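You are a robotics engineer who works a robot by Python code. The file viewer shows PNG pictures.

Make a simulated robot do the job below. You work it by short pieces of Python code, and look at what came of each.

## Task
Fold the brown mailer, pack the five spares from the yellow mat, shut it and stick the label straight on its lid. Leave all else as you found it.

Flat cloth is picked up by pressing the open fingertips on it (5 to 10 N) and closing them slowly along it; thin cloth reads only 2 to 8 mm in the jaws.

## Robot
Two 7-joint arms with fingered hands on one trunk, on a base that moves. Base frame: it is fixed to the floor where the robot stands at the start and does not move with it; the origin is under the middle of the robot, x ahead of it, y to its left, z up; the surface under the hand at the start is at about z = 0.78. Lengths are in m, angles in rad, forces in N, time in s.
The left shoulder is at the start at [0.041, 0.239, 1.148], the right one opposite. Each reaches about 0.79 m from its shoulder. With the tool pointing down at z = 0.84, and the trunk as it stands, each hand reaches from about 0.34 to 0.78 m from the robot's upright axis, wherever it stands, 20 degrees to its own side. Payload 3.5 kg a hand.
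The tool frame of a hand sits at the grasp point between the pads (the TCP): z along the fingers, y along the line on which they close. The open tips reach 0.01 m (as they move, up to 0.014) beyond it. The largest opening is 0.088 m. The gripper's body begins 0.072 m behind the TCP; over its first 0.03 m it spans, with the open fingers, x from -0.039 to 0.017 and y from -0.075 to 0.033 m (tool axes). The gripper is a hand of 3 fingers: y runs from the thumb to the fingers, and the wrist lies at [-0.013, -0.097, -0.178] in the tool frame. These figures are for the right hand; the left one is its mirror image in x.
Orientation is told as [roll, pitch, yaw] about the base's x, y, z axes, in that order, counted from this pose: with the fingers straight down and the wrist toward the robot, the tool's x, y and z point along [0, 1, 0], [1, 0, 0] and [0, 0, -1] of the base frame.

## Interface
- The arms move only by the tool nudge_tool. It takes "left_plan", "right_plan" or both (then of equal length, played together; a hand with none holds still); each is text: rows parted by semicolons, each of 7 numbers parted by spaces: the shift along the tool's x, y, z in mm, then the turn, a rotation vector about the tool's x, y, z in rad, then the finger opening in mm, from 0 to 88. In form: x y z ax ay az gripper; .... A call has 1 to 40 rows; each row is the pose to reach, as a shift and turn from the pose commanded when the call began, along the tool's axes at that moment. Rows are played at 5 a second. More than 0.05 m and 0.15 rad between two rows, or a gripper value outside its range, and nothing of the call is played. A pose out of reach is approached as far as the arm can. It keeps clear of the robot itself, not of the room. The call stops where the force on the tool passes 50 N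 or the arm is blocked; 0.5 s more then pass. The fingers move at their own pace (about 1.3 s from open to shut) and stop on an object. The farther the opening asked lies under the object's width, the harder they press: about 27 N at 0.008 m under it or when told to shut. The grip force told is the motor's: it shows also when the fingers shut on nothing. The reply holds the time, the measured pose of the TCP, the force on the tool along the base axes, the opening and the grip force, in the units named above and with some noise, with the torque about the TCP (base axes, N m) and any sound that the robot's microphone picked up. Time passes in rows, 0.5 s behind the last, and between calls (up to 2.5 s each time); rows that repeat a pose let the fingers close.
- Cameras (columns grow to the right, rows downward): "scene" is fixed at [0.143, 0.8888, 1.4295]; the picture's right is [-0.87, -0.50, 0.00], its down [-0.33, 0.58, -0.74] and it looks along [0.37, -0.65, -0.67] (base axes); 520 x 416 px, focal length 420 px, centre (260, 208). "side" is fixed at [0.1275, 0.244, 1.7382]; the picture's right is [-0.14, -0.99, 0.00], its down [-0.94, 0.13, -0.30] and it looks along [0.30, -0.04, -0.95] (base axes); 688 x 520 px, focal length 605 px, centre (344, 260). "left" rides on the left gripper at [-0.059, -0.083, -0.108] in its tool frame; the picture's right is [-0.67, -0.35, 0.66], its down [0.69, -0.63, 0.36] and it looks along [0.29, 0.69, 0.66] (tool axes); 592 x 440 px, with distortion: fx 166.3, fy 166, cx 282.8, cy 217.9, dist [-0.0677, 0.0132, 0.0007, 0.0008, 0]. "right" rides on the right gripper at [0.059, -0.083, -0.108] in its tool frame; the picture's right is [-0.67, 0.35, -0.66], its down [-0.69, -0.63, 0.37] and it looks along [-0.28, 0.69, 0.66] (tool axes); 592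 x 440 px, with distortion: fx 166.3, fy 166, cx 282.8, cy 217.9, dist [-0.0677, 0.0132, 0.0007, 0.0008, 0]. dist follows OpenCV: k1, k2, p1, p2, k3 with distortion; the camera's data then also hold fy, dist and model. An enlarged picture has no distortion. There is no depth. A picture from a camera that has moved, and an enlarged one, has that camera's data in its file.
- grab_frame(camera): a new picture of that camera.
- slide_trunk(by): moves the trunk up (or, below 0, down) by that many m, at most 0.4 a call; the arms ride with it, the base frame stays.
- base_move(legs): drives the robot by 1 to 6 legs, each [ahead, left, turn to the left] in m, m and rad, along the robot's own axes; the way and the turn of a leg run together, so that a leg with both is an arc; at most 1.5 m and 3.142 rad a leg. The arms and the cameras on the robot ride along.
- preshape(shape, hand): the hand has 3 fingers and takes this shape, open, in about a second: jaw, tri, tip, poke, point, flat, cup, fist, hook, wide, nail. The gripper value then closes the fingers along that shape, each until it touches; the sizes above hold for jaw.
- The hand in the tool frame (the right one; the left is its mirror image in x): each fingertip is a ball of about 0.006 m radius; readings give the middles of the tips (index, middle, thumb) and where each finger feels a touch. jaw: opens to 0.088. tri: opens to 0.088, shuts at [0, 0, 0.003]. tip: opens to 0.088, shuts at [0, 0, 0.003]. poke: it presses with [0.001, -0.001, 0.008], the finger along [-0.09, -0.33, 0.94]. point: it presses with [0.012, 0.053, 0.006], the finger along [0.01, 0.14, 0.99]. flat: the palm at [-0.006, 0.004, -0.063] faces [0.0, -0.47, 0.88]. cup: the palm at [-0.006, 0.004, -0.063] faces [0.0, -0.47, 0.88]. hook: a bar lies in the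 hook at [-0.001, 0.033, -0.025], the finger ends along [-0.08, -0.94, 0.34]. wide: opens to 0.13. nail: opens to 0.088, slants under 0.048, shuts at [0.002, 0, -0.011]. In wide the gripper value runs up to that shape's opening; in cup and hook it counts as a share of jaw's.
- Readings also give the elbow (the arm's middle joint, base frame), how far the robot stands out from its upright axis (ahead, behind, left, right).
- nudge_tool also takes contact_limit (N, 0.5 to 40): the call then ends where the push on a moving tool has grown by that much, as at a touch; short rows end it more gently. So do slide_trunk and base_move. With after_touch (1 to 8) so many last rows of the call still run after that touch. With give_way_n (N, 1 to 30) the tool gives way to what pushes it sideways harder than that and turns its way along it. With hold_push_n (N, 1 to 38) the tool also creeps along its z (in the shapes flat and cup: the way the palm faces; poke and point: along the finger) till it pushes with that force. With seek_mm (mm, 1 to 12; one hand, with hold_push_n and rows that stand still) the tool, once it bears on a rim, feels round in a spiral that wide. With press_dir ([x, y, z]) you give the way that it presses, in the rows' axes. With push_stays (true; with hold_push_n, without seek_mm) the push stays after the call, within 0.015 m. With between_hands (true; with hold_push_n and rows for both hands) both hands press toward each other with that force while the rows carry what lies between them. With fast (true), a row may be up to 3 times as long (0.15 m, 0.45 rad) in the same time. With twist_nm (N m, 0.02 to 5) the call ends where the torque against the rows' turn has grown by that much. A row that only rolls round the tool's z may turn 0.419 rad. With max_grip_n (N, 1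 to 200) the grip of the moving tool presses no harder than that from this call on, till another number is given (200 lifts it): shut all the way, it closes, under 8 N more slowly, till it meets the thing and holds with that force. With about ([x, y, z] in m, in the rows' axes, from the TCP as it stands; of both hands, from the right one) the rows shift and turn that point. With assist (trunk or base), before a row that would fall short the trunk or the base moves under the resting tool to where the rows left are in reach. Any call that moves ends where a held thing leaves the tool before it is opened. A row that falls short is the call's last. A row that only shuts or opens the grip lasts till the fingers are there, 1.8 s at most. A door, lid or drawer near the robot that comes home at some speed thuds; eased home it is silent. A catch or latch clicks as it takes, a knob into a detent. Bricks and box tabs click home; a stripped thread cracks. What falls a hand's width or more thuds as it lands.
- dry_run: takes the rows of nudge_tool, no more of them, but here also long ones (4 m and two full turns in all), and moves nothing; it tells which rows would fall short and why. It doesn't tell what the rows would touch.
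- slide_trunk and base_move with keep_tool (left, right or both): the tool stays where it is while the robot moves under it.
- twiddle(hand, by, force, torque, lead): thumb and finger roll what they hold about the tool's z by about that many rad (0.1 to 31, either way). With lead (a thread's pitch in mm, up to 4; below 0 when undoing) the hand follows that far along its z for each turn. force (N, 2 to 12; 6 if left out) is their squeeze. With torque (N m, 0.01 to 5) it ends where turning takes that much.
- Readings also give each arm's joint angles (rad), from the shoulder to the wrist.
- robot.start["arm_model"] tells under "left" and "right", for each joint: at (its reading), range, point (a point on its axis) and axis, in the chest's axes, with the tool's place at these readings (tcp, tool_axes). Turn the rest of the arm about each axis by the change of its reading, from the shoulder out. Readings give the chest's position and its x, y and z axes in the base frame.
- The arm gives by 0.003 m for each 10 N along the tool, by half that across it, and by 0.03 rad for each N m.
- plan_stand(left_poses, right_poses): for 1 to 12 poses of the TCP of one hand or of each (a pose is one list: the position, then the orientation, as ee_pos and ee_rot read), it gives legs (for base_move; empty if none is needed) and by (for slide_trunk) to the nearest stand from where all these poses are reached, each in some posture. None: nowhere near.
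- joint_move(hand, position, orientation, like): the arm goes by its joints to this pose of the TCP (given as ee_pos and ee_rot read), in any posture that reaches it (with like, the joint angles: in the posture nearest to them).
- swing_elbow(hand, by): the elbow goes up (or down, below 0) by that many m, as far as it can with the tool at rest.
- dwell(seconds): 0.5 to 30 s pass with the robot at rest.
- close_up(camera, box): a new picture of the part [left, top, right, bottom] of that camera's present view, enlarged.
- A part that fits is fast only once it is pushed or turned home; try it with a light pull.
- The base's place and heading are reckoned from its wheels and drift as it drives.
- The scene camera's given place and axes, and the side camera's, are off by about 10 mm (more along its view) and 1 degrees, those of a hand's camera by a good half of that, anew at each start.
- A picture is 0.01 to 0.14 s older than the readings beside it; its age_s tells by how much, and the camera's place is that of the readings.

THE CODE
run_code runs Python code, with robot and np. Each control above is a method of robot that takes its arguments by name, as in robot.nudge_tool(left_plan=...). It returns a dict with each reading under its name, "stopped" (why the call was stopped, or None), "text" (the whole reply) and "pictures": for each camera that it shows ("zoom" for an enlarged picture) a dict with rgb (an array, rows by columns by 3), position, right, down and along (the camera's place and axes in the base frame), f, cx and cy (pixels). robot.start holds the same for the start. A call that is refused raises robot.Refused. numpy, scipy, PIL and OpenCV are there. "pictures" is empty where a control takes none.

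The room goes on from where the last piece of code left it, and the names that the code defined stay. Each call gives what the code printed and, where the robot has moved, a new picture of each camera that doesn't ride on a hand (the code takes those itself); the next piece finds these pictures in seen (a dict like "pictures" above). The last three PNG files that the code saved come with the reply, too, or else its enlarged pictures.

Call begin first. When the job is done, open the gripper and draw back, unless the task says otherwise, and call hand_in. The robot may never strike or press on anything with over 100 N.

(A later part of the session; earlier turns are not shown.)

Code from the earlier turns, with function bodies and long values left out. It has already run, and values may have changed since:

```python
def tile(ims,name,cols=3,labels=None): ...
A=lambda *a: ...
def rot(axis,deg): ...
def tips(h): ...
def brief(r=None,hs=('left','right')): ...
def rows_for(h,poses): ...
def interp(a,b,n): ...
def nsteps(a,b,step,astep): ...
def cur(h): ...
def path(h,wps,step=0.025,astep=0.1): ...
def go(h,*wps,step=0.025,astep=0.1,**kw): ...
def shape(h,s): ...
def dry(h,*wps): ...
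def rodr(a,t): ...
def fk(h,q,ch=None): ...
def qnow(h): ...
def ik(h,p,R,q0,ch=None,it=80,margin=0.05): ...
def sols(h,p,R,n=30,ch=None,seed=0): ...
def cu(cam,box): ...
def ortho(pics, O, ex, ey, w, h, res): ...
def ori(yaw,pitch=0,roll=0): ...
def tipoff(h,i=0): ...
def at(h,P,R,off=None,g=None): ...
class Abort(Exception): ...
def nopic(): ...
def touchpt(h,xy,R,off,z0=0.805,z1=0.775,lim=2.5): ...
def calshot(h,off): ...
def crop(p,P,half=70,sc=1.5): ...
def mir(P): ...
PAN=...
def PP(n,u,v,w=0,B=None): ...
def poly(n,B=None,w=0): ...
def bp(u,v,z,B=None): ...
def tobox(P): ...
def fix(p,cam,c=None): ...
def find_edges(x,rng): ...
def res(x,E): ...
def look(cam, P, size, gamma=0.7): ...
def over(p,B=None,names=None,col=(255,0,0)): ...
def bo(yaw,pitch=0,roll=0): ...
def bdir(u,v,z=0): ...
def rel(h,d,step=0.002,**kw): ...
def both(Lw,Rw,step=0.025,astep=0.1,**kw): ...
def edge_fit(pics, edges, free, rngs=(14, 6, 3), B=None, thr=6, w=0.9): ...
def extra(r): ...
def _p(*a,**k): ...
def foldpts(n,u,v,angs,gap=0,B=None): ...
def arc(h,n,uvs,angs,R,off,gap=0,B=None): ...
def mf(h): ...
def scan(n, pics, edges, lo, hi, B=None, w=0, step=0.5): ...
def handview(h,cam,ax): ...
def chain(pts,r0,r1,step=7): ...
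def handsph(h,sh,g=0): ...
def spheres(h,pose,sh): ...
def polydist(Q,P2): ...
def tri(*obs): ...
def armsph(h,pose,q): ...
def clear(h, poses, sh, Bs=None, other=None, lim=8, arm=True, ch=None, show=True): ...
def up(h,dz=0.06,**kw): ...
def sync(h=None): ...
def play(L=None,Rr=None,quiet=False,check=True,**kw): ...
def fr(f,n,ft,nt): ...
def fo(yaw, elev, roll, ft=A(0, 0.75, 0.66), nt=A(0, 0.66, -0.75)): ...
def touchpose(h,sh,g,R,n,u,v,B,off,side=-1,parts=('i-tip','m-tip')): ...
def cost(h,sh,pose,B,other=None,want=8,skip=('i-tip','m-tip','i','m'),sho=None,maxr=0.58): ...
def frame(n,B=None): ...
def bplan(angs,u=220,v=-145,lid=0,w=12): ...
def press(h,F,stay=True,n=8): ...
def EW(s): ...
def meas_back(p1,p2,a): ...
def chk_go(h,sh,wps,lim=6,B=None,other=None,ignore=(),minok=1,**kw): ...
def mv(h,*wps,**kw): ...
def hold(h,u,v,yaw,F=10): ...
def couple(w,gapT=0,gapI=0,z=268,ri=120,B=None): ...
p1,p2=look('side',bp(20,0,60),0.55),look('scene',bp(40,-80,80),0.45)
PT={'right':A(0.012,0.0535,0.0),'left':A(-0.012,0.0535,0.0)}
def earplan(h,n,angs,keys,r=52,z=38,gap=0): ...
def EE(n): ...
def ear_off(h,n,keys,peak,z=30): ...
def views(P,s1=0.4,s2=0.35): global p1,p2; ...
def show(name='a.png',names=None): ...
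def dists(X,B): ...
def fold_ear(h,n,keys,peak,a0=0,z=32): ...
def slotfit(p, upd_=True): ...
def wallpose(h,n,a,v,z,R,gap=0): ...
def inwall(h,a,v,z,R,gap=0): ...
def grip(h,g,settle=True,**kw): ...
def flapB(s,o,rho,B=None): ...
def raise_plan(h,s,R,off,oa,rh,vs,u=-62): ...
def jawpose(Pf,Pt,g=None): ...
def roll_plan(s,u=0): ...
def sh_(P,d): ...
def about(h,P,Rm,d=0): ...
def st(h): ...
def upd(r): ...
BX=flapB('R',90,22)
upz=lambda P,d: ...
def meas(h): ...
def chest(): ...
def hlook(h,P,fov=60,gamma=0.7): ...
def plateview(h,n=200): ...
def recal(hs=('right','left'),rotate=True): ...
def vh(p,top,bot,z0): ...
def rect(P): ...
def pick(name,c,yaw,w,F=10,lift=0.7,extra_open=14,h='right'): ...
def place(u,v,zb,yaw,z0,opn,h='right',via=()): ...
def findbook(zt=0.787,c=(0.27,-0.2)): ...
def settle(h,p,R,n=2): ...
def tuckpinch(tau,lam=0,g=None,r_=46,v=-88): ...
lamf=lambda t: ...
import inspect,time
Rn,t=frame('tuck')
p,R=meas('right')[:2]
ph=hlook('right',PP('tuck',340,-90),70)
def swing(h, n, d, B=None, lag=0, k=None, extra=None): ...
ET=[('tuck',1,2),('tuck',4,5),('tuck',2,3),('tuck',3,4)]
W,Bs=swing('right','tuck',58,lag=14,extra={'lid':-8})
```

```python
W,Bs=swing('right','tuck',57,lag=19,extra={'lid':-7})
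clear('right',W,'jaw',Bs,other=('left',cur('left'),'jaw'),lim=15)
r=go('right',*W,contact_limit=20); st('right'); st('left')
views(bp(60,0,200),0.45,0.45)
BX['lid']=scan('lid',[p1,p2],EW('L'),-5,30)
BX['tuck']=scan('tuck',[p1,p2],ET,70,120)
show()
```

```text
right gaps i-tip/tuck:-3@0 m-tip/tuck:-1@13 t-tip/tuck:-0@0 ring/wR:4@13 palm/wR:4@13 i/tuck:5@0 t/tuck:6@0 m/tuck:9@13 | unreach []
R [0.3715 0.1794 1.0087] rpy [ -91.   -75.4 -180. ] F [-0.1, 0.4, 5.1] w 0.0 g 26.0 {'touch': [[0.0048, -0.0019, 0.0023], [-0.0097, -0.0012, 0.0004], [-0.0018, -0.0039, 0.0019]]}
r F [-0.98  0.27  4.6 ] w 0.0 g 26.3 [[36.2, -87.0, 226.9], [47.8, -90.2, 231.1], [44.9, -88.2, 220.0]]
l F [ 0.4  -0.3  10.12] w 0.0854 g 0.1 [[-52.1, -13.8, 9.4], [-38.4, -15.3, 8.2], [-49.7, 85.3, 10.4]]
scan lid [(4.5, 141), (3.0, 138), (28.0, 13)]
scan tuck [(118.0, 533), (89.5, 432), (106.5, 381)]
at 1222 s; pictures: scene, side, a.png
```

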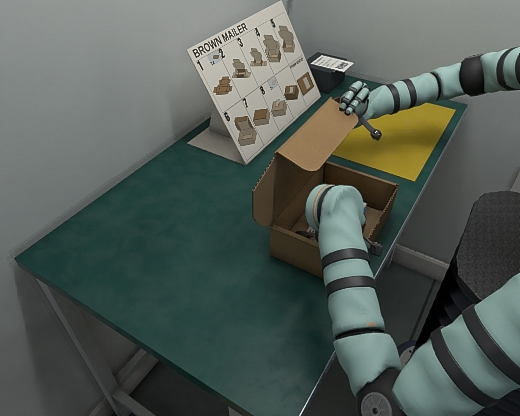

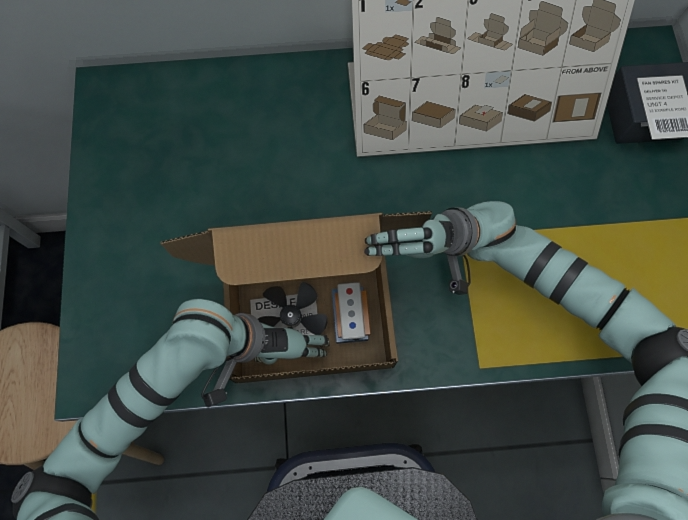

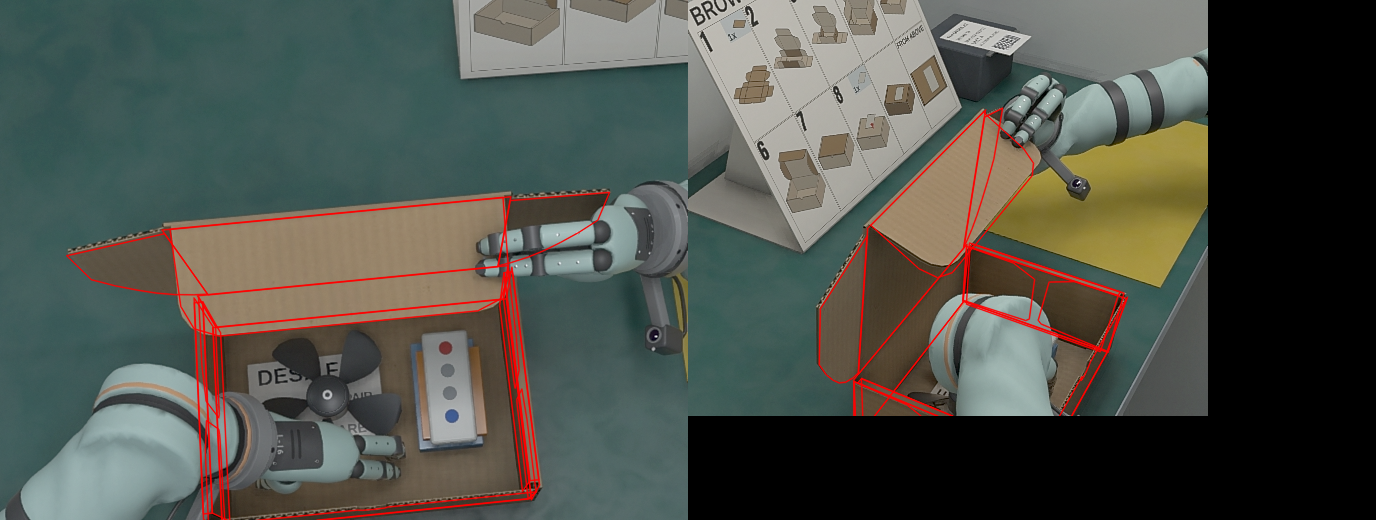

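```python
BX['tuck']=103; BX['lid']=4
W,Bs=swing('right','tuck',-30,extra={'lid':-2})
r=go('right',*W,contact_limit=15); st('right'); BX.update(tuck=73,lid=2)
r=grip('right',40)
r=rel('right',bdir(-0.02,-0.075,0.0),quiet=True); st('right')
views(bp(60,0,200),0.45,0.45)
BX['lid']=scan('lid',[p1,p2],EW('L'),-8,30)
BX['tuck']=scan('tuck',[p1,p2],ET,50,95)
BX['wR']=scan('wR',[p1,p2],EW('R'),-20,25)
show()
```

```text
R [0.3756 0.1778 1.0311] rpy [ 91.3 -72.6  -2.2] F [0.1, 1.2, 3.7] w 0.0 g 25.9 {'touch': [[0.0051, -0.0014, 0.0034], [-0.01, 0.0, 0.0013], [-0.0013, -0.0045, 0.0032]]}
r F [0.28 0.76 2.8 ] w 0.0 g 26.0 [[40.8, -88.1, 251.7], [54.8, -90.6, 248.6], [43.6, -89.2, 241.7]]
R [0.3766 0.1777 1.0303] rpy [ 91.3 -72.4  -2.5] F [0.4, 0.4, -0.1] w 0.0397 g 0.1 {'mean force': [0.18, 0.27, 0.9]}
r F [ 0.04 -0.18  0.25] w 0.0399 g 0.1 [[49.9, -88.8, 275.9], [63.1, -88.7, 271.5], [38.0, -88.7, 223.5]]
scan lid [(1.5, 140), (2.5, 129), (28.5, 15)]
scan tuck [(75.5, 870), (84.5, 142), (83.5, 141)]
scan wR [(8.0, 221), (9.5, 210), (-0.5, 142)]
at 1228 s; pictures: scene, side, a.png
```

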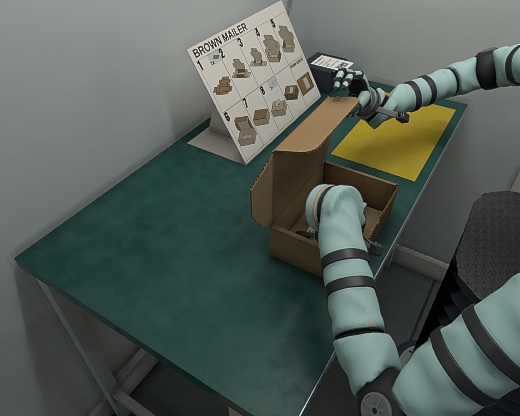

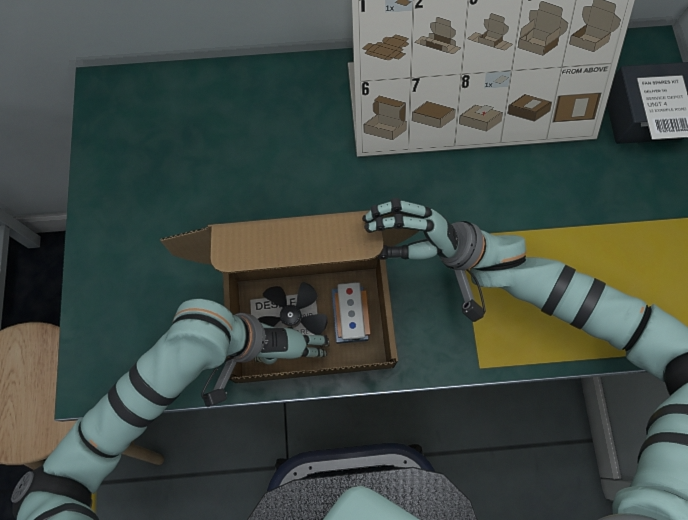

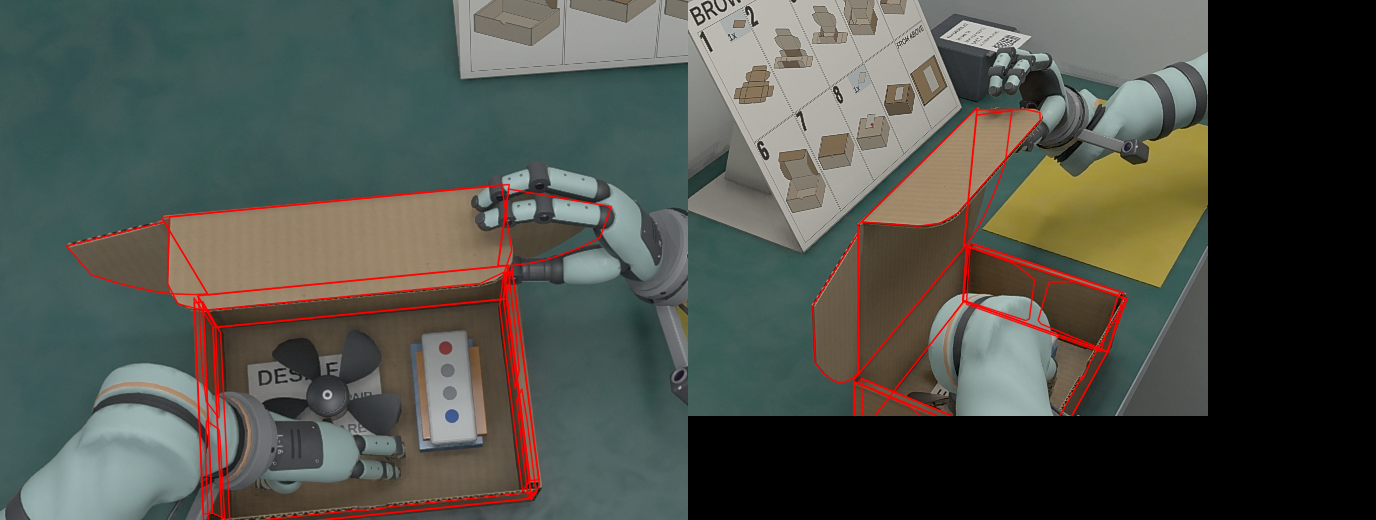

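```python
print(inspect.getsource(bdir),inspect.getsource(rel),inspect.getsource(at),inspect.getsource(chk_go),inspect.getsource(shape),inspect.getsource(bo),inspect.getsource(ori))
BX['wR']=-3
r=rel('right',bdir(-25,-95,10),quiet=True); st('right')
views(bp(60,0,200),0.45,0.45)
BX['wR']=scan('wR',[p1,p2],EW('R'),-20,25)
show()
```

```text
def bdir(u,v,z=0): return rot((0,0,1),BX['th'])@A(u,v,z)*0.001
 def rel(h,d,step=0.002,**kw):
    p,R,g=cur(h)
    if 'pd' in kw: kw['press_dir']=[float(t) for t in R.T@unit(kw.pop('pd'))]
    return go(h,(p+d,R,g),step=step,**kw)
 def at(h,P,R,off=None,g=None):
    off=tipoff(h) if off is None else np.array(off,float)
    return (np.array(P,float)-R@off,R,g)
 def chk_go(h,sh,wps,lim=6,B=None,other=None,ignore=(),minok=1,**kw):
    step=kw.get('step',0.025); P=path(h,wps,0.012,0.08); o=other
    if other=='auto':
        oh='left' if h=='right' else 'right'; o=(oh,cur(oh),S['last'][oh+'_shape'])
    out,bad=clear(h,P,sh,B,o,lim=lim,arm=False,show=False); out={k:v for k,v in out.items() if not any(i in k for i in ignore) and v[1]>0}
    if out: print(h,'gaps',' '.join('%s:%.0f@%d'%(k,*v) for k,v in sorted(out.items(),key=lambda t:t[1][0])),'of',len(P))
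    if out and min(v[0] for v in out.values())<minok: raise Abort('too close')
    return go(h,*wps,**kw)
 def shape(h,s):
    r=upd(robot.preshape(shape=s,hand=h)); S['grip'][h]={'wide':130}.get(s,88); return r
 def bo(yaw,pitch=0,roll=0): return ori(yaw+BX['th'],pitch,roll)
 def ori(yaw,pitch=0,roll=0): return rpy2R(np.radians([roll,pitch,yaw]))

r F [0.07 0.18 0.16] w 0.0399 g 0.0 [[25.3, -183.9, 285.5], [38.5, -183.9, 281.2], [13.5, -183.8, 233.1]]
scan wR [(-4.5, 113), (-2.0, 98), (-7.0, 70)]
at 1240 s; pictures: scene, side, a.png
```

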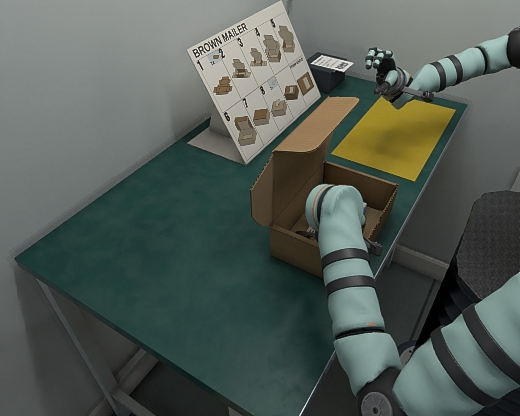

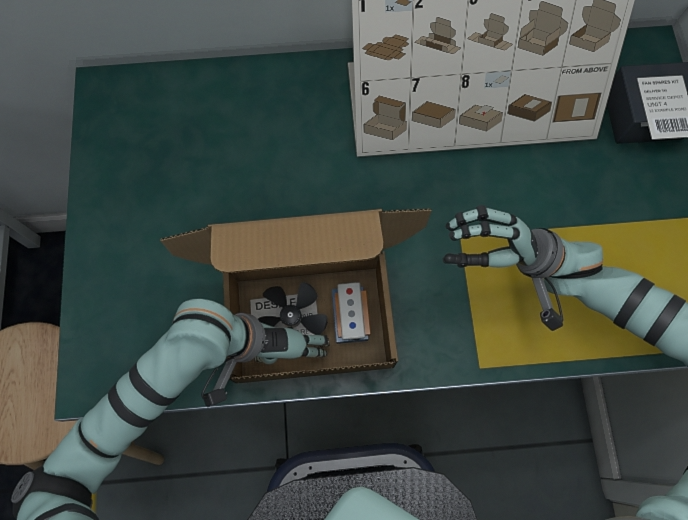

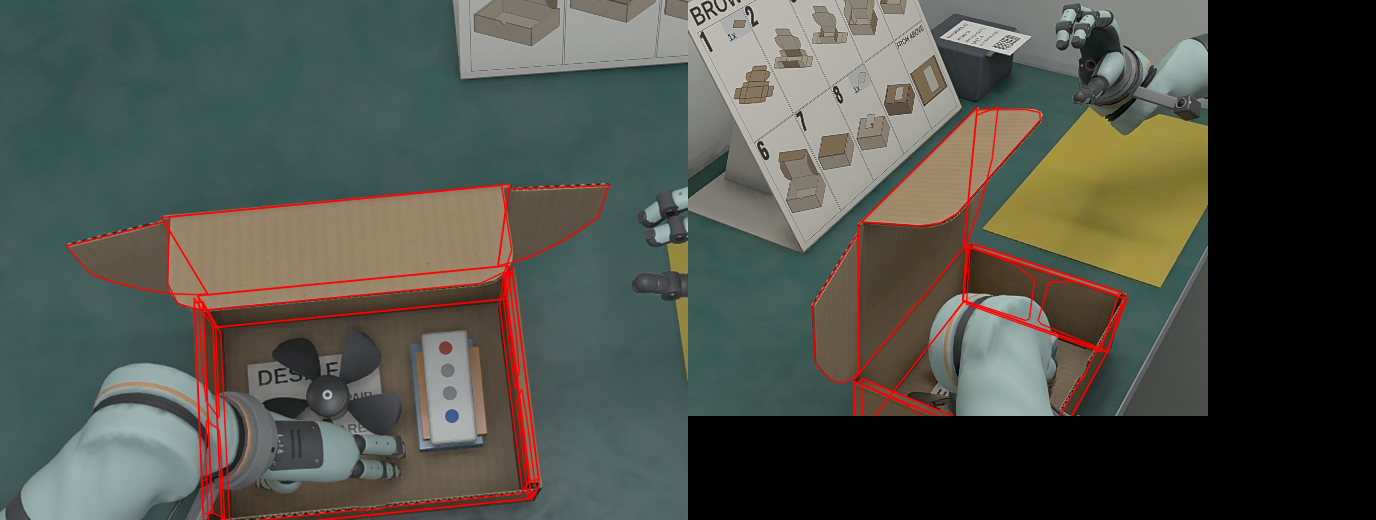

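```python
def wingpose(h,w,yaw,pitch=-45,gap=0,lam=None,uf=228,vf=164,roll=0):
    n='wR' if h=='right' else 'wL'; sg=-1 if h=='right' else 1
    lam=np.interp(w,[0,20,35,60,140],[LID0,LID0+5,LID0+5,LID0+1.5,LID0]) if lam is None else lam
    B=dict(BX,**{n:w,'lid':lam}); R=bo(-sg*yaw,pitch,-sg*roll)
    return at(h,PP(n,uf,sg*vf,-(6.9+gap),B),R,PT[h],0),B
LID0=1.5
ws=np.arange(-4,136,7)
for pitch,y0,y1 in ((-45,105,55),(-55,105,55),(-35,105,50),(-45,110,40)):
    WB=[wingpose('right',w,np.interp(w,[0,135],[y0,y1]),pitch) for w in ws]
    print(pitch,y0,y1); clear('right',[a for a,b in WB],'point',[b for a,b in WB],other=('left',cur('left'),'jaw'),lim=15)
```

```text
-45 105 55
right gaps i-tip/wR:-1@10 i/wR:2@0 t-tip/wR:13@0 | unreach []
-55 105 55
right gaps i-tip/wR:-1@11 i/wR:2@0 t-tip/wR:15@0 | unreach []
-35 105 50
right gaps i-tip/wR:-1@11 i/wR:2@0 t-tip/wR:12@0 | unreach []
-45 110 40
right gaps i-tip/wR:-1@11 i/wR:3@0 t-tip/wR:15@0 | unreach []
at 1240 s; pictures: none, as the robot has not moved
```

```python
yw=lambda w: np.interp(w,[0,135],[108,50])
r=rel('right',bdir(0,-40,0),step=0.02,quiet=True)
shape('right','point'); sync()
P0=wingpose('right',-4.5,108,gap=15)[0]
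mv('right',(P0[0]+bdir(10,-60,30),P0[1],0),P0)
print(np.round(tips('right')[0]-(meas('right')[0]+meas('right')[1]@PT['right']),4))
WB=[wingpose('right',w,yw(w)) for w in np.arange(-4,73,6)]
r=go('right',*[a for a,b in WB],contact_limit=10); st('right'); st('left')
BX.update(wR=68,lid=3)
views(bp(60,-40,160),0.45,0.45)
BX['lid']=scan('lid',[p1,p2],EW('L'),-8,30)
BX['wR']=scan('wR',[p1,p2],EW('R'),40,90)
show()
```

```text
Traceback (most recent call last):
  File "code42", line 12, in mv
    kw.setdefault('quiet',True); kw.setdefault('other','auto'); return chk_go(h,S['last'][h+'_shape'],wps,**kw)
                                                                       ~~~~~~^^^^^^^^^^^^^^^^^^^^^^^^^^^^^^^^^^
  File "code42", line 10, in chk_go
    return go(h,*wps,**kw)
  File "code6", line 65, in go
    return play(**{'L' if h=='left' else 'Rr':P},**kw)
  File "code33", line 14, in play
    if 'short' in t: raise Abort(str(len(idx))+' rows; '+' | '.join(l for l in t.split('\n') if 'fingertips' not in l))
                     ^^^^^^^^^^^^^^^^^^^^^^^^^^^^^^^^^^^^^^^^^^^^^^^^^^^^^^^^^^^^^^^^^^^^^^^^^^^^^^^^^^^^^^^^^^^^^^^^^^
Abort: 13 rows; right hand would fall short: row 10 (row 10: the arm is stretched; short by 0.009 m and 0.052 rad; another posture of the arm reaches the last pose; with assist the robot looks for a place from which the rows are in reach)
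at 1242 s; pictures: scene, side
```

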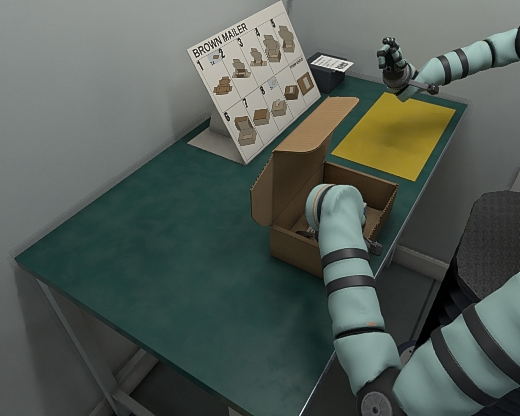

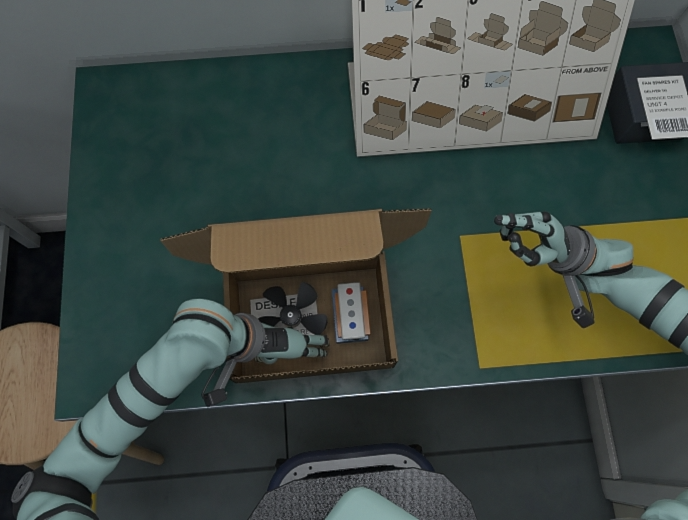

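```python
yw=lambda w: np.interp(w,[0,135],[103,50])
P0=wingpose('right',-4.5,103,gap=10)[0]
mv('right',(P0[0]+bdir(-5,-50,20),bo(98,-45),0),(P0[0]+bdir(0,-25,10),bo(101,-45),0),P0)
print(np.round(tips('right')[0]-(meas('right')[0]+meas('right')[1]@PT['right']),4))
WB=[wingpose('right',w,yw(w)) for w in np.arange(-4,73,6)]
r=go('right',*[a for a,b in WB],contact_limit=10); st('right'); st('left')
BX.update(wR=68,lid=3)
views(bp(60,-40,160),0.45,0.45)
BX['lid']=scan('lid',[p1,p2],EW('L'),-8,30)
BX['wR']=scan('wR',[p1,p2],EW('R'),40,90)
show()
```

```text
[ 0.001   0.0009 -0.001 ]
R [0.3688 0.0934 0.8877] rpy [ -0.2 -45.   74.8] F [0.3, -1.8, -0.8] w 0.0001 g 0.0 {'touch': [[0.0163, 0.0568, 0.0032], None, None]}
r F [ 1.9  -2.57  0.02] w 0.0001 g 0.0 [[37.1, -136.6, 144.1], [38.2, -214.6, 136.9], [25.8, -171.5, 141.1]]
l F [-0.14  1.25  9.98] w 0.0856 g 0.0 [[-52.0, -13.8, 9.7], [-38.0, -15.5, 9.2], [-49.6, 85.3, 10.8]]
scan lid [(13.0, 140), (12.0, 110), (16.0, 25)]
scan wR [(63.0, 145), (67.0, 74), (89.5, 72)]
at 1251 s; pictures: scene, side, a.png
```

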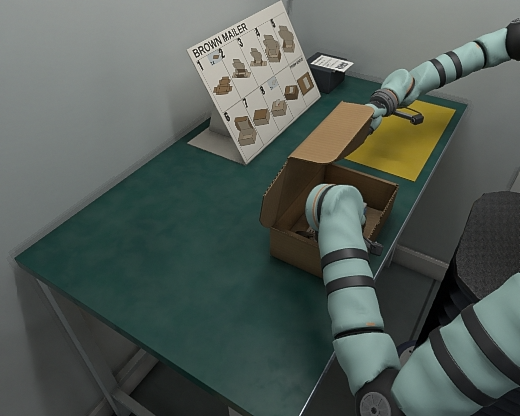

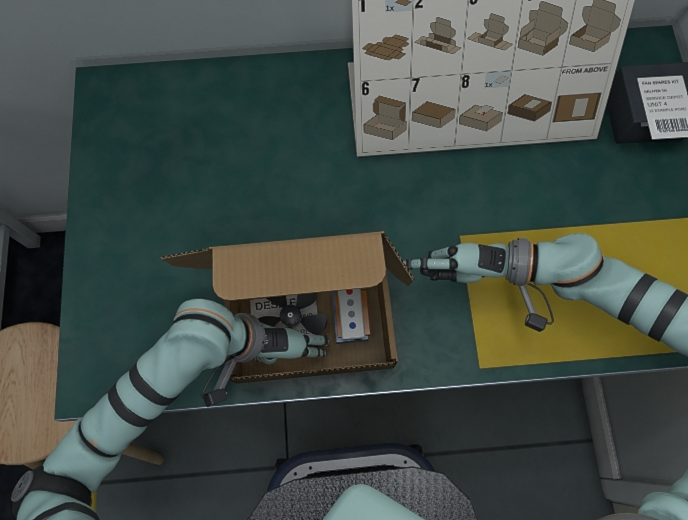

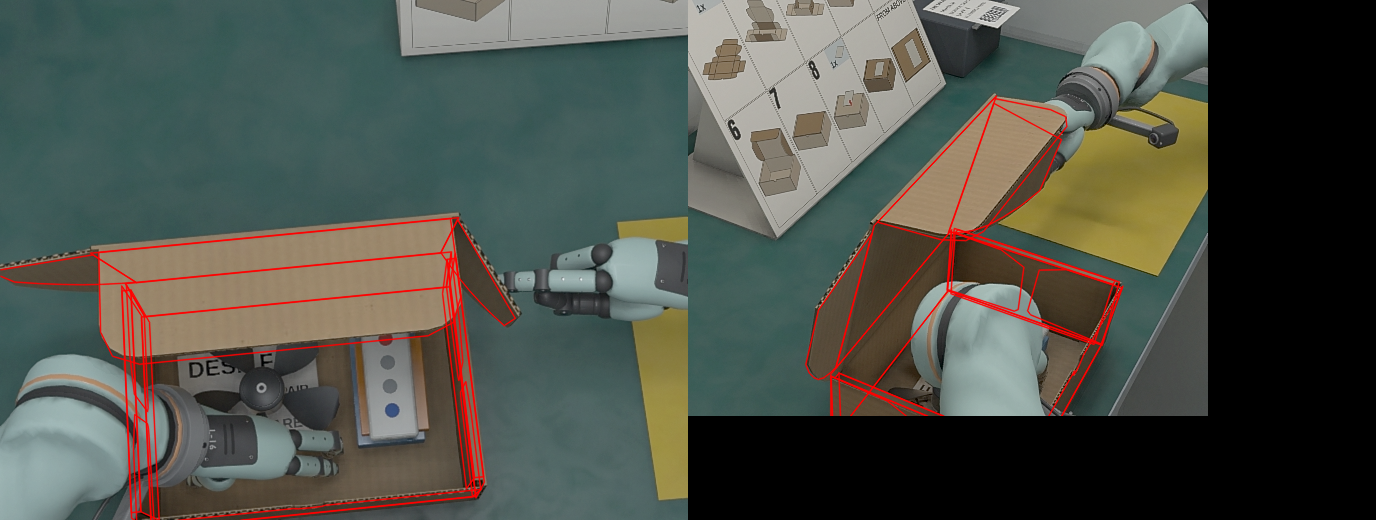

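```python
def inpan(n,P,B=None):
    R,t=frame(n,B); q=R.T@(P-t)*1000; return A(q[0]/BX['s'],q[1]/BX['s'],q[2])
BX['lid']=12.5
c=inpan('wR',meas('right')[0]+meas('right')[1]@PT['right']); print(c, inpan('wR',tips('right')[0]))
uf,vf=c[0],-c[1]
WB=[wingpose('right',w,yw(w+4),lam=np.interp(w,[63,105],[12.5,7]),uf=uf,vf=vf) for w in np.arange(63,106,6)]
clear('right',[a for a,b in WB],'point',[b for a,b in WB],other=('left',cur('left'),'jaw'),lim=15)
r=go('right',*[a for a,b in WB],contact_limit=8); st('right'); st('left')
BX.update(wR=103,lid=7)
views(bp(60,-40,160),0.45,0.45)
BX['lid']=scan('lid',[p1,p2],EW('L'),-8,30)
BX['wR']=scan('wR',[p1,p2],EW('R'),80,125)
show()
ph=hlook('left',PP('wR',240,-140),80); pr=hlook('right',PP('wR',240,-140),80); tile([over(ph),over(pr)],'b.png',2)
```

```text
[ 235.2512 -154.4304   -9.0028] [ 234.7083 -152.6251   -7.9952]
right gaps i-tip/wR:-1@2 i/wR:8@0 | unreach []
R [0.3563 0.1273 0.8894] rpy [  0.4 -45.   58.8] F [-0.3, -1.1, 0.1] w 0.0001 g 0.0 {'touch': [[0.016, 0.0576, 0.0042], None, None]}
r F [-0.03 -2.29 -0.03] w 0.0001 g 0.0 [[36.9, -104.0, 145.9], [15.0, -178.9, 138.3], [14.9, -134.1, 142.7]]
l F [-0.36  2.04  9.58] w 0.0857 g 0.0 [[-52.0, -13.7, 9.5], [-38.0, -15.4, 8.9], [-49.4, 85.4, 10.7]]
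scan lid [(6.0, 121), (7.0, 113), (28.5, 11)]
scan wR [(93.5, 130), (92.5, 125), (91.0, 109)]
at 1255 s; pictures: scene, side, a.png, b.png
```

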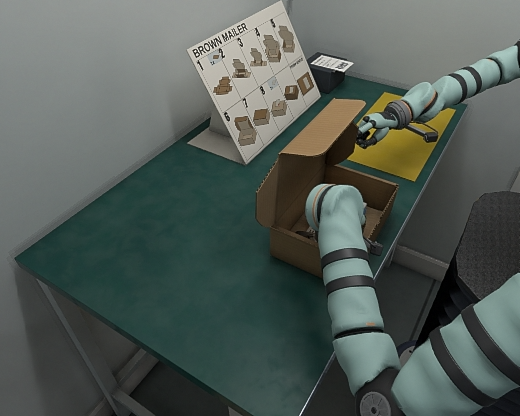

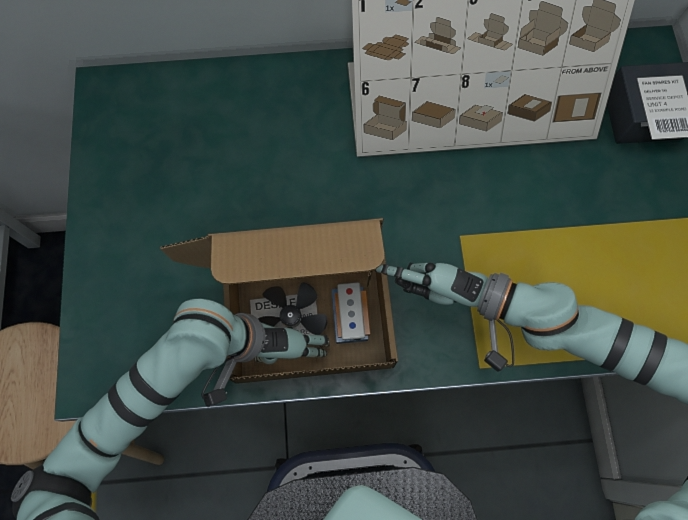

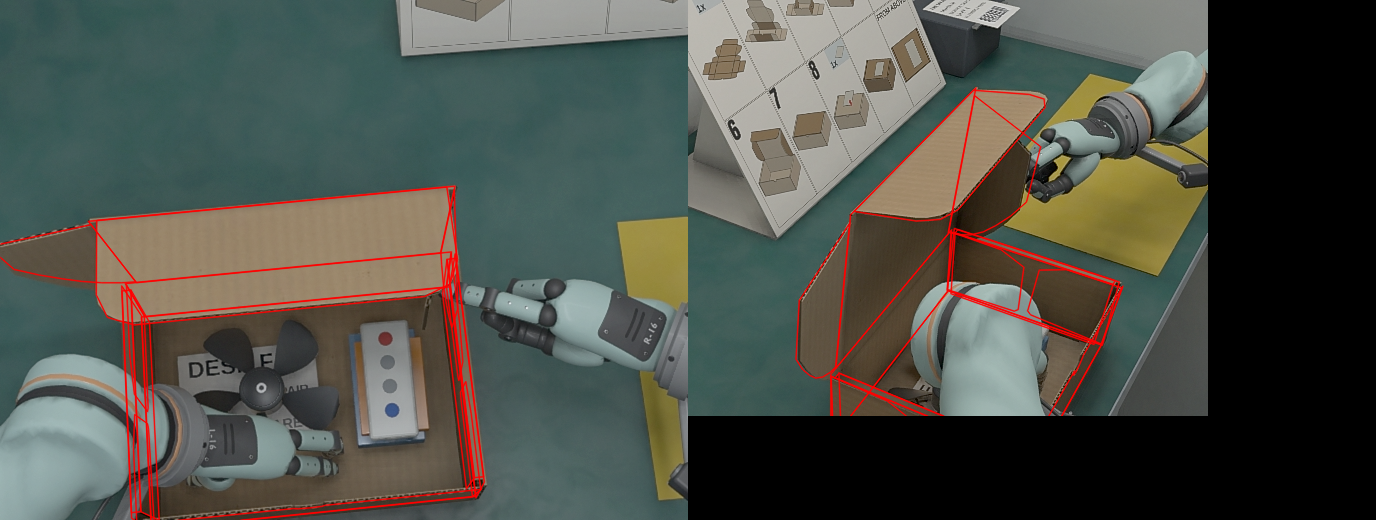

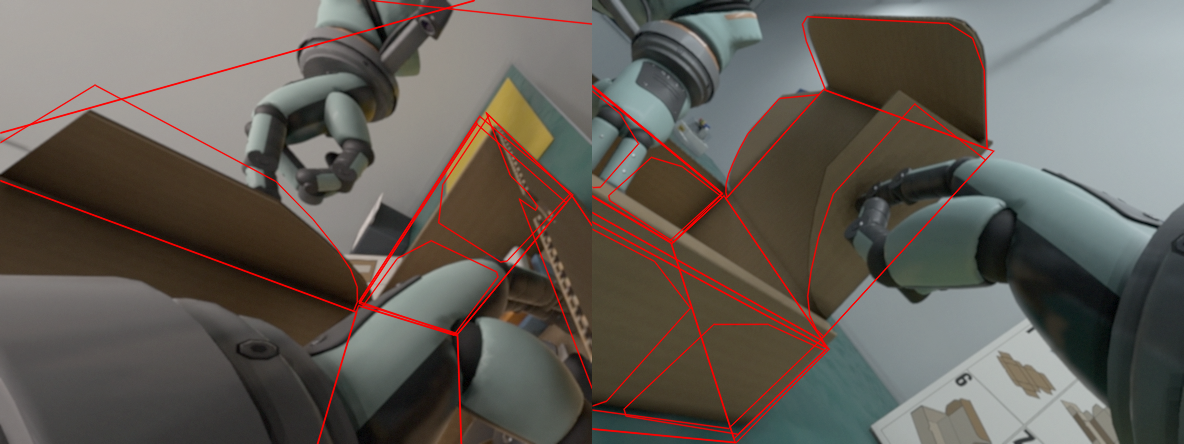

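```python
BX['lid']=6.0; BX['wR']=106
c=inpan('wR',meas('right')[0]+meas('right')[1]@PT['right']); print(c); uf,vf=c[0],-c[1]
lamf=lambda w: np.interp(w,[106,126],[6,2])
WB=[wingpose('right',w,yw(w+4),lam=lamf(w),uf=uf,vf=vf) for w in np.arange(110,127,4)]
clear('right',[a for a,b in WB],'point',[b for a,b in WB],other=('left',cur('left'),'jaw'),lim=15)
r=go('right',*[a for a,b in WB],contact_limit=8); st('right'); st('left')
BX.update(wR=126,lid=2)
views(bp(60,-40,160),0.45,0.45)
BX['lid']=scan('lid',[p1,p2],EW('L'),-8,30)
ph=hlook('left',PP('wR',240,-140),80)
scan('wR',[ph,p2],[('wR',6,7),('wR',5,6),('wR',4,5)],105,150); pk=tile([over(p2),over(ph)],'b.png',2)
WB=[wingpose('right',w,yw(w+4),lam=lamf(w),uf=uf,vf=vf) for w in np.arange(120,79,-8)]
r=go('right',*[a for a,b in WB],quiet=True); r=rel('right',bdir(-15,-50,0),step=0.02,quiet=True); st('right')
views(bp(60,-40,160),0.45,0.45)
BX['lid']=scan('lid',[p1,p2],EW('L'),-8,30)
ph=hlook('left',PP('wR',240,-140),80)
BX['wR']=scan('wR',[ph,p2],[('wR',6,7),('wR',5,6),('wR',4,5)],75,115)
show()
```

```text
[ 232.5111 -155.2475   -6.9798]
right gaps i-tip/wR:-1@0 i/wR:10@0 | unreach []
R [0.3607 0.1441 0.8954] rpy [ -0.1 -45.4  50.8] F [-1.1, -3.4, 0.1] w 0.0806 g 0.1 {'touch': [[0.0084, 0.0567, 0.0042], None, None]}
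r F [-0.98 -3.22 -0.26] w 0.0003 g 0.0 [[44.8, -88.9, 151.6], [12.9, -159.9, 144.1], [19.2, -115.5, 148.5]]
l F [ 0.15  1.73 10.13] w 0.0857 g 0.2 [[-52.1, -12.3, 9.7], [-38.1, -13.6, 8.5], [-49.6, 86.8, 10.9]]
scan lid [(1.5, 135), (2.5, 122), (28.0, 10)]
scan wR [(126.5, 530), (123.0, 317), (121.0, 227)]
r F [ 0.09  0.11 -0.11] w 0.0003 g 0.1 [[23.1, -173.5, 143.8], [14.8, -250.1, 138.7], [7.2, -205.9, 142.7]]
scan lid [(3.0, 144), (4.0, 105), (28.5, 10)]
scan wR [(87.0, 419), (88.0, 418), (78.0, 178)]
at 1261 s; pictures: scene, side, b.png, a.png
```

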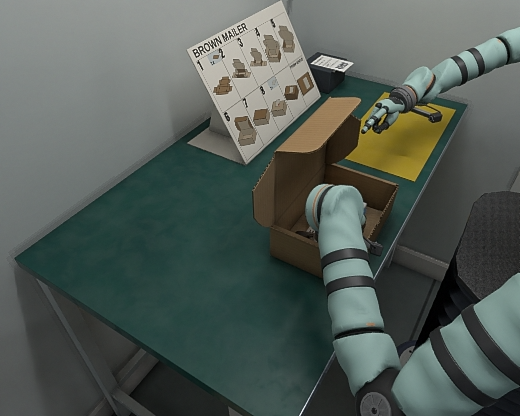

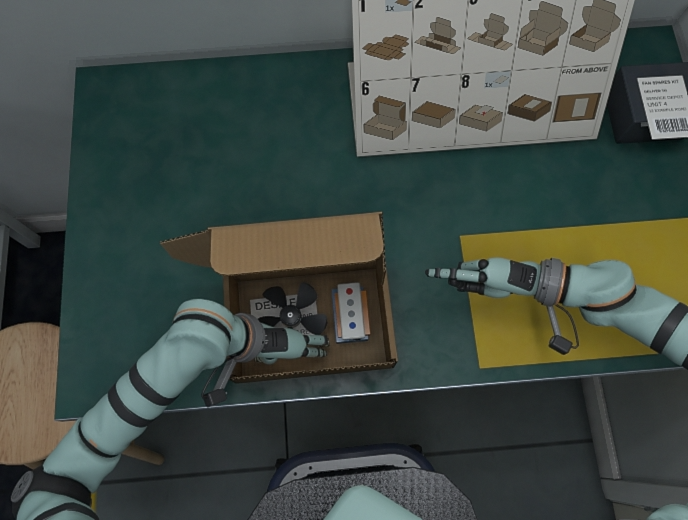

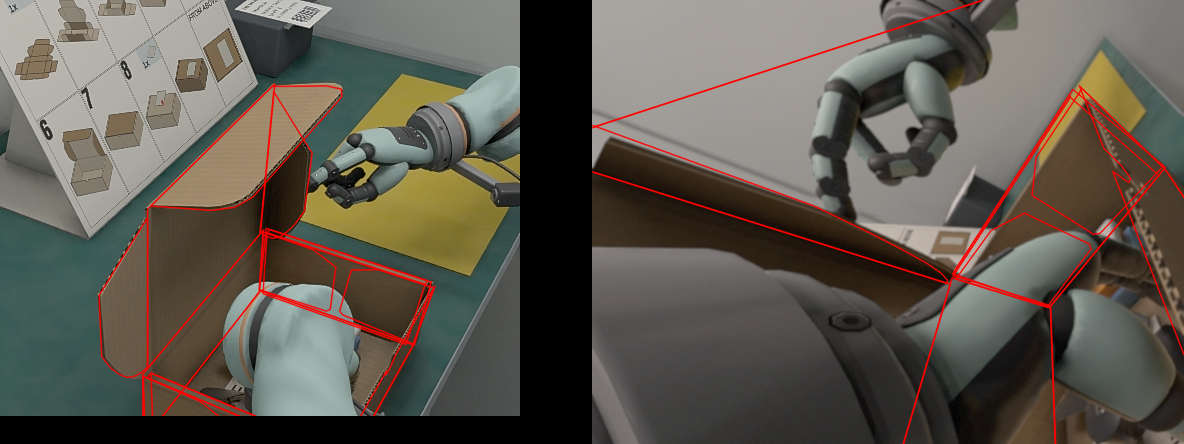

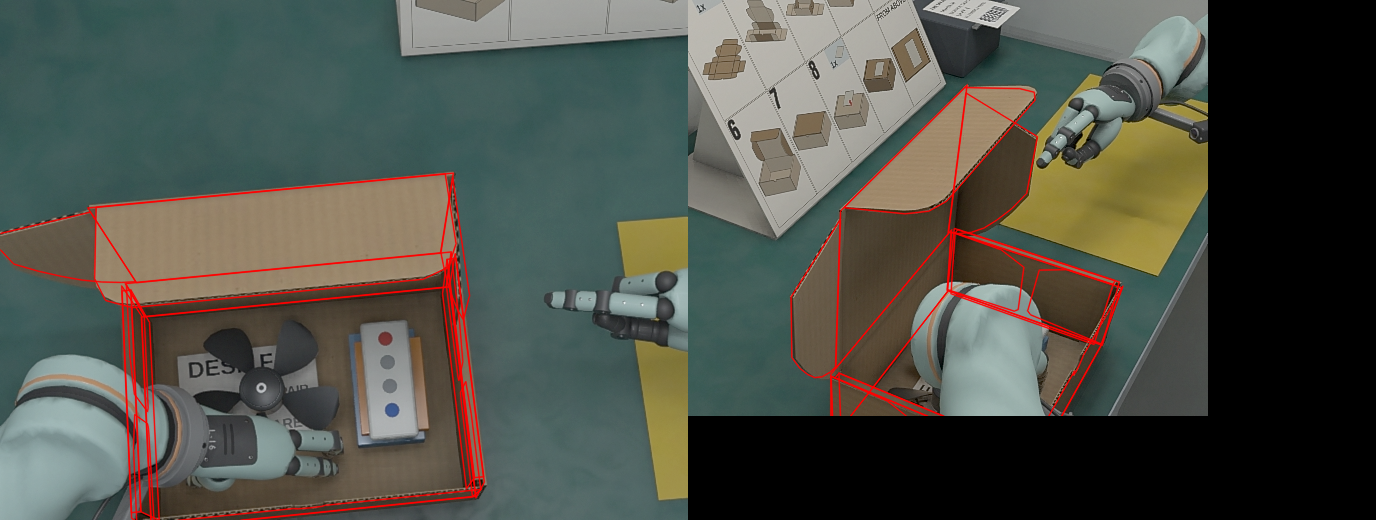

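```python
uf,vf=232,158
lamf=lambda w: np.interp(w,[90,137],[3,0])
WB=[wingpose('right',w,yw(w+4),lam=lamf(w),uf=uf,vf=vf) for w in list(np.arange(74,135,6))+[138]]
clear('right',[a for a,b in WB],'point',[b for a,b in WB],other=('left',cur('left'),'jaw'),lim=15)
r=go('right',*[a for a,b in WB],contact_limit=8); st('right'); st('left')
BX.update(wR=136,lid=0)
views(bp(60,-40,160),0.45,0.45)
BX['lid']=scan('lid',[p1,p2],EW('L'),-8,30)
scan('wR',[p2],[('wR',6,7),('wR',5,6),('wR',4,5)],115,150); pk=tile([over(p1),over(p2)],'b.png',2)
WB=[wingpose('right',w,yw(w+4),lam=lamf(w),uf=uf,vf=vf) for w in np.arange(130,85,-8)]
r=go('right',*[a for a,b in WB],quiet=True); r=rel('right',bdir(-15,-50,0),step=0.02,quiet=True); st('right')
views(bp(60,-40,160),0.45,0.45)
BX['lid']=scan('lid',[p1,p2],EW('L'),-8,30)
ph=hlook('left',PP('wR',240,-140),80)
BX['wR']=scan('wR',[ph,p2],[('wR',6,7),('wR',5,6),('wR',4,5)],75,115)
show()
```

```text
right gaps i-tip/wR:-1@0 i/wR:8@0 | unreach []
R [0.3652 0.1532 0.8938] rpy [  0.1 -45.2  48.5] F [-1.1, -2.5, -0.5] w 0.0806 g 0.1 {'touch': [[0.0084, 0.0562, 0.0033], None, None]}
r F [-1.22 -2.79  0.02] w 0.0 g 0.0 [[50.2, -79.5, 149.9], [16.7, -149.8, 142.9], [24.6, -105.7, 147.1]]
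l F [ 0.59 -0.03  9.74] w 0.0856 g 0.0 [[-51.8, -12.5, 9.4], [-36.9, -13.5, 8.8], [-49.4, 86.6, 10.4]]
scan lid [(-4.0, 177), (29.0, 21), (3.5, 14)]
scan wR [(134.5, 76), (138.0, 28), (116.0, 12)]
r F [ 0.09  0.24 -0.07] w 0.0 g 0.0 [[22.8, -167.0, 147.7], [9.6, -243.1, 141.5], [5.1, -198.4, 145.7]]
scan lid [(-1.5, 155), (-0.5, 146), (29.0, 14)]
scan wR [(100.5, 522), (96.0, 221), (110.5, 13)]
at 1271 s; pictures: scene, side, b.png, a.png
```

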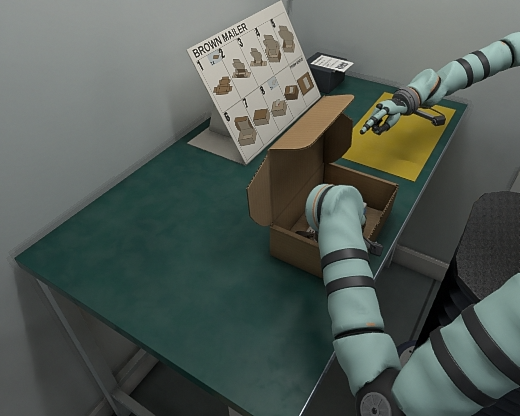

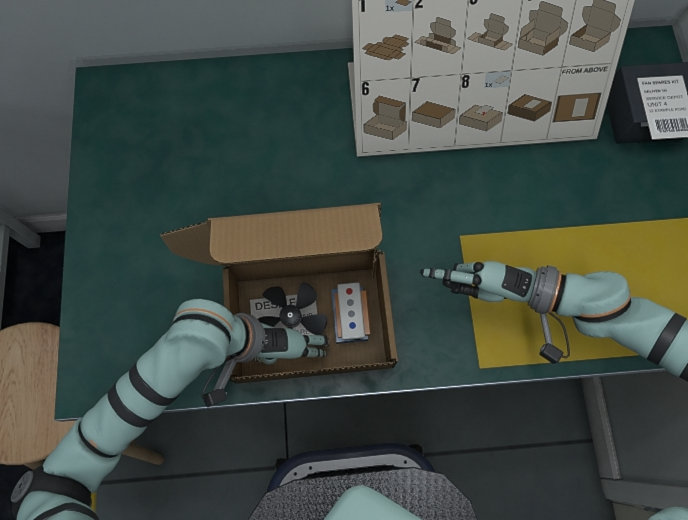

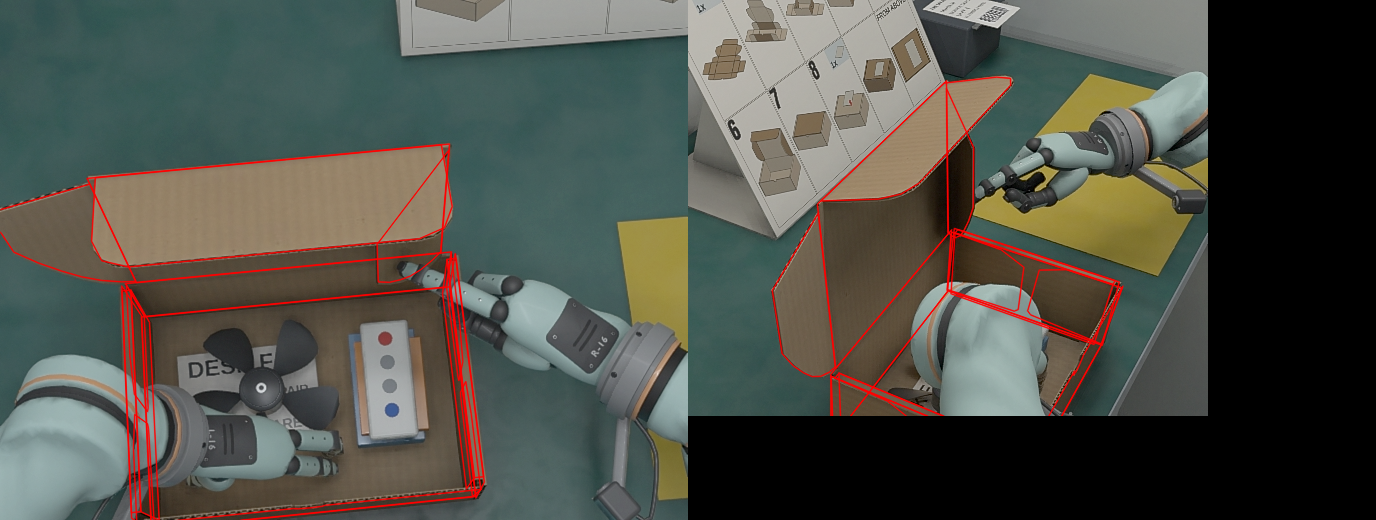

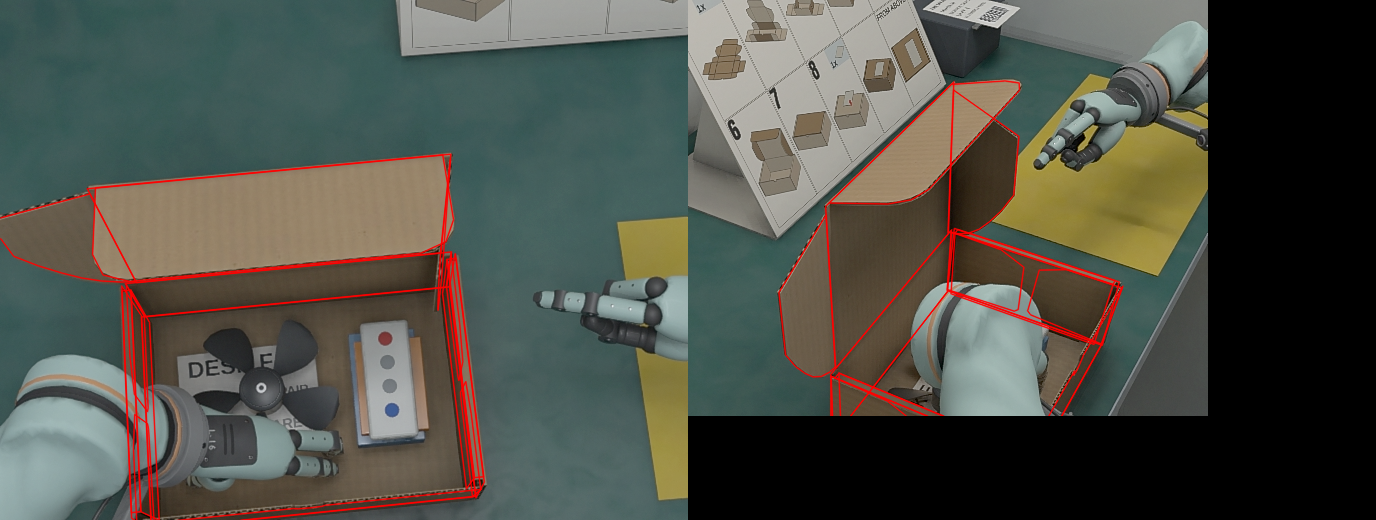

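```python
r=upd(robot.dwell(seconds=0.5)); sync()
r=rel('left',A(0,0,0.015),quiet=True); st('left')
mv('left',(bp(-50,35,120),bo(-88,0.8)),(bp(-50,200,150),bo(-88,-20)),(bp(-10,270,160),bo(-90,-40)))
shape('left','point'); sync()
mv('right',(bp(-50,-190,150),bo(88,-20),0))
shape('right','jaw'); sync()
views(bp(0,0,100),0.45,0.45)
show()
Rh=bo(88,0.8)
clear('right',[(bp(-50,35,z),Rh,88) for z in (120,80,40,10)],'jaw',lim=12)
```

```text
l F [ 0.07 -0.35 -0.06] w 0.0855 g 0.1 [[-52.4, -13.2, 17.4], [-37.9, -14.1, 17.1], [-50.0, 85.9, 20.4]]
right gaps m-tip/base:-2@3 i-tip/base:0@3 m-tip/table:0@3 i-tip/table:2@3 t-tip/base:2@3 t-tip/table:4@3 m-tip/fan:5@3 m/fan:7@3 i/fan:10@3 m/base:10@3 t/fan:11@3 i/base:12@3 | unreach []
at 1285 s; pictures: scene, side, a.png
```

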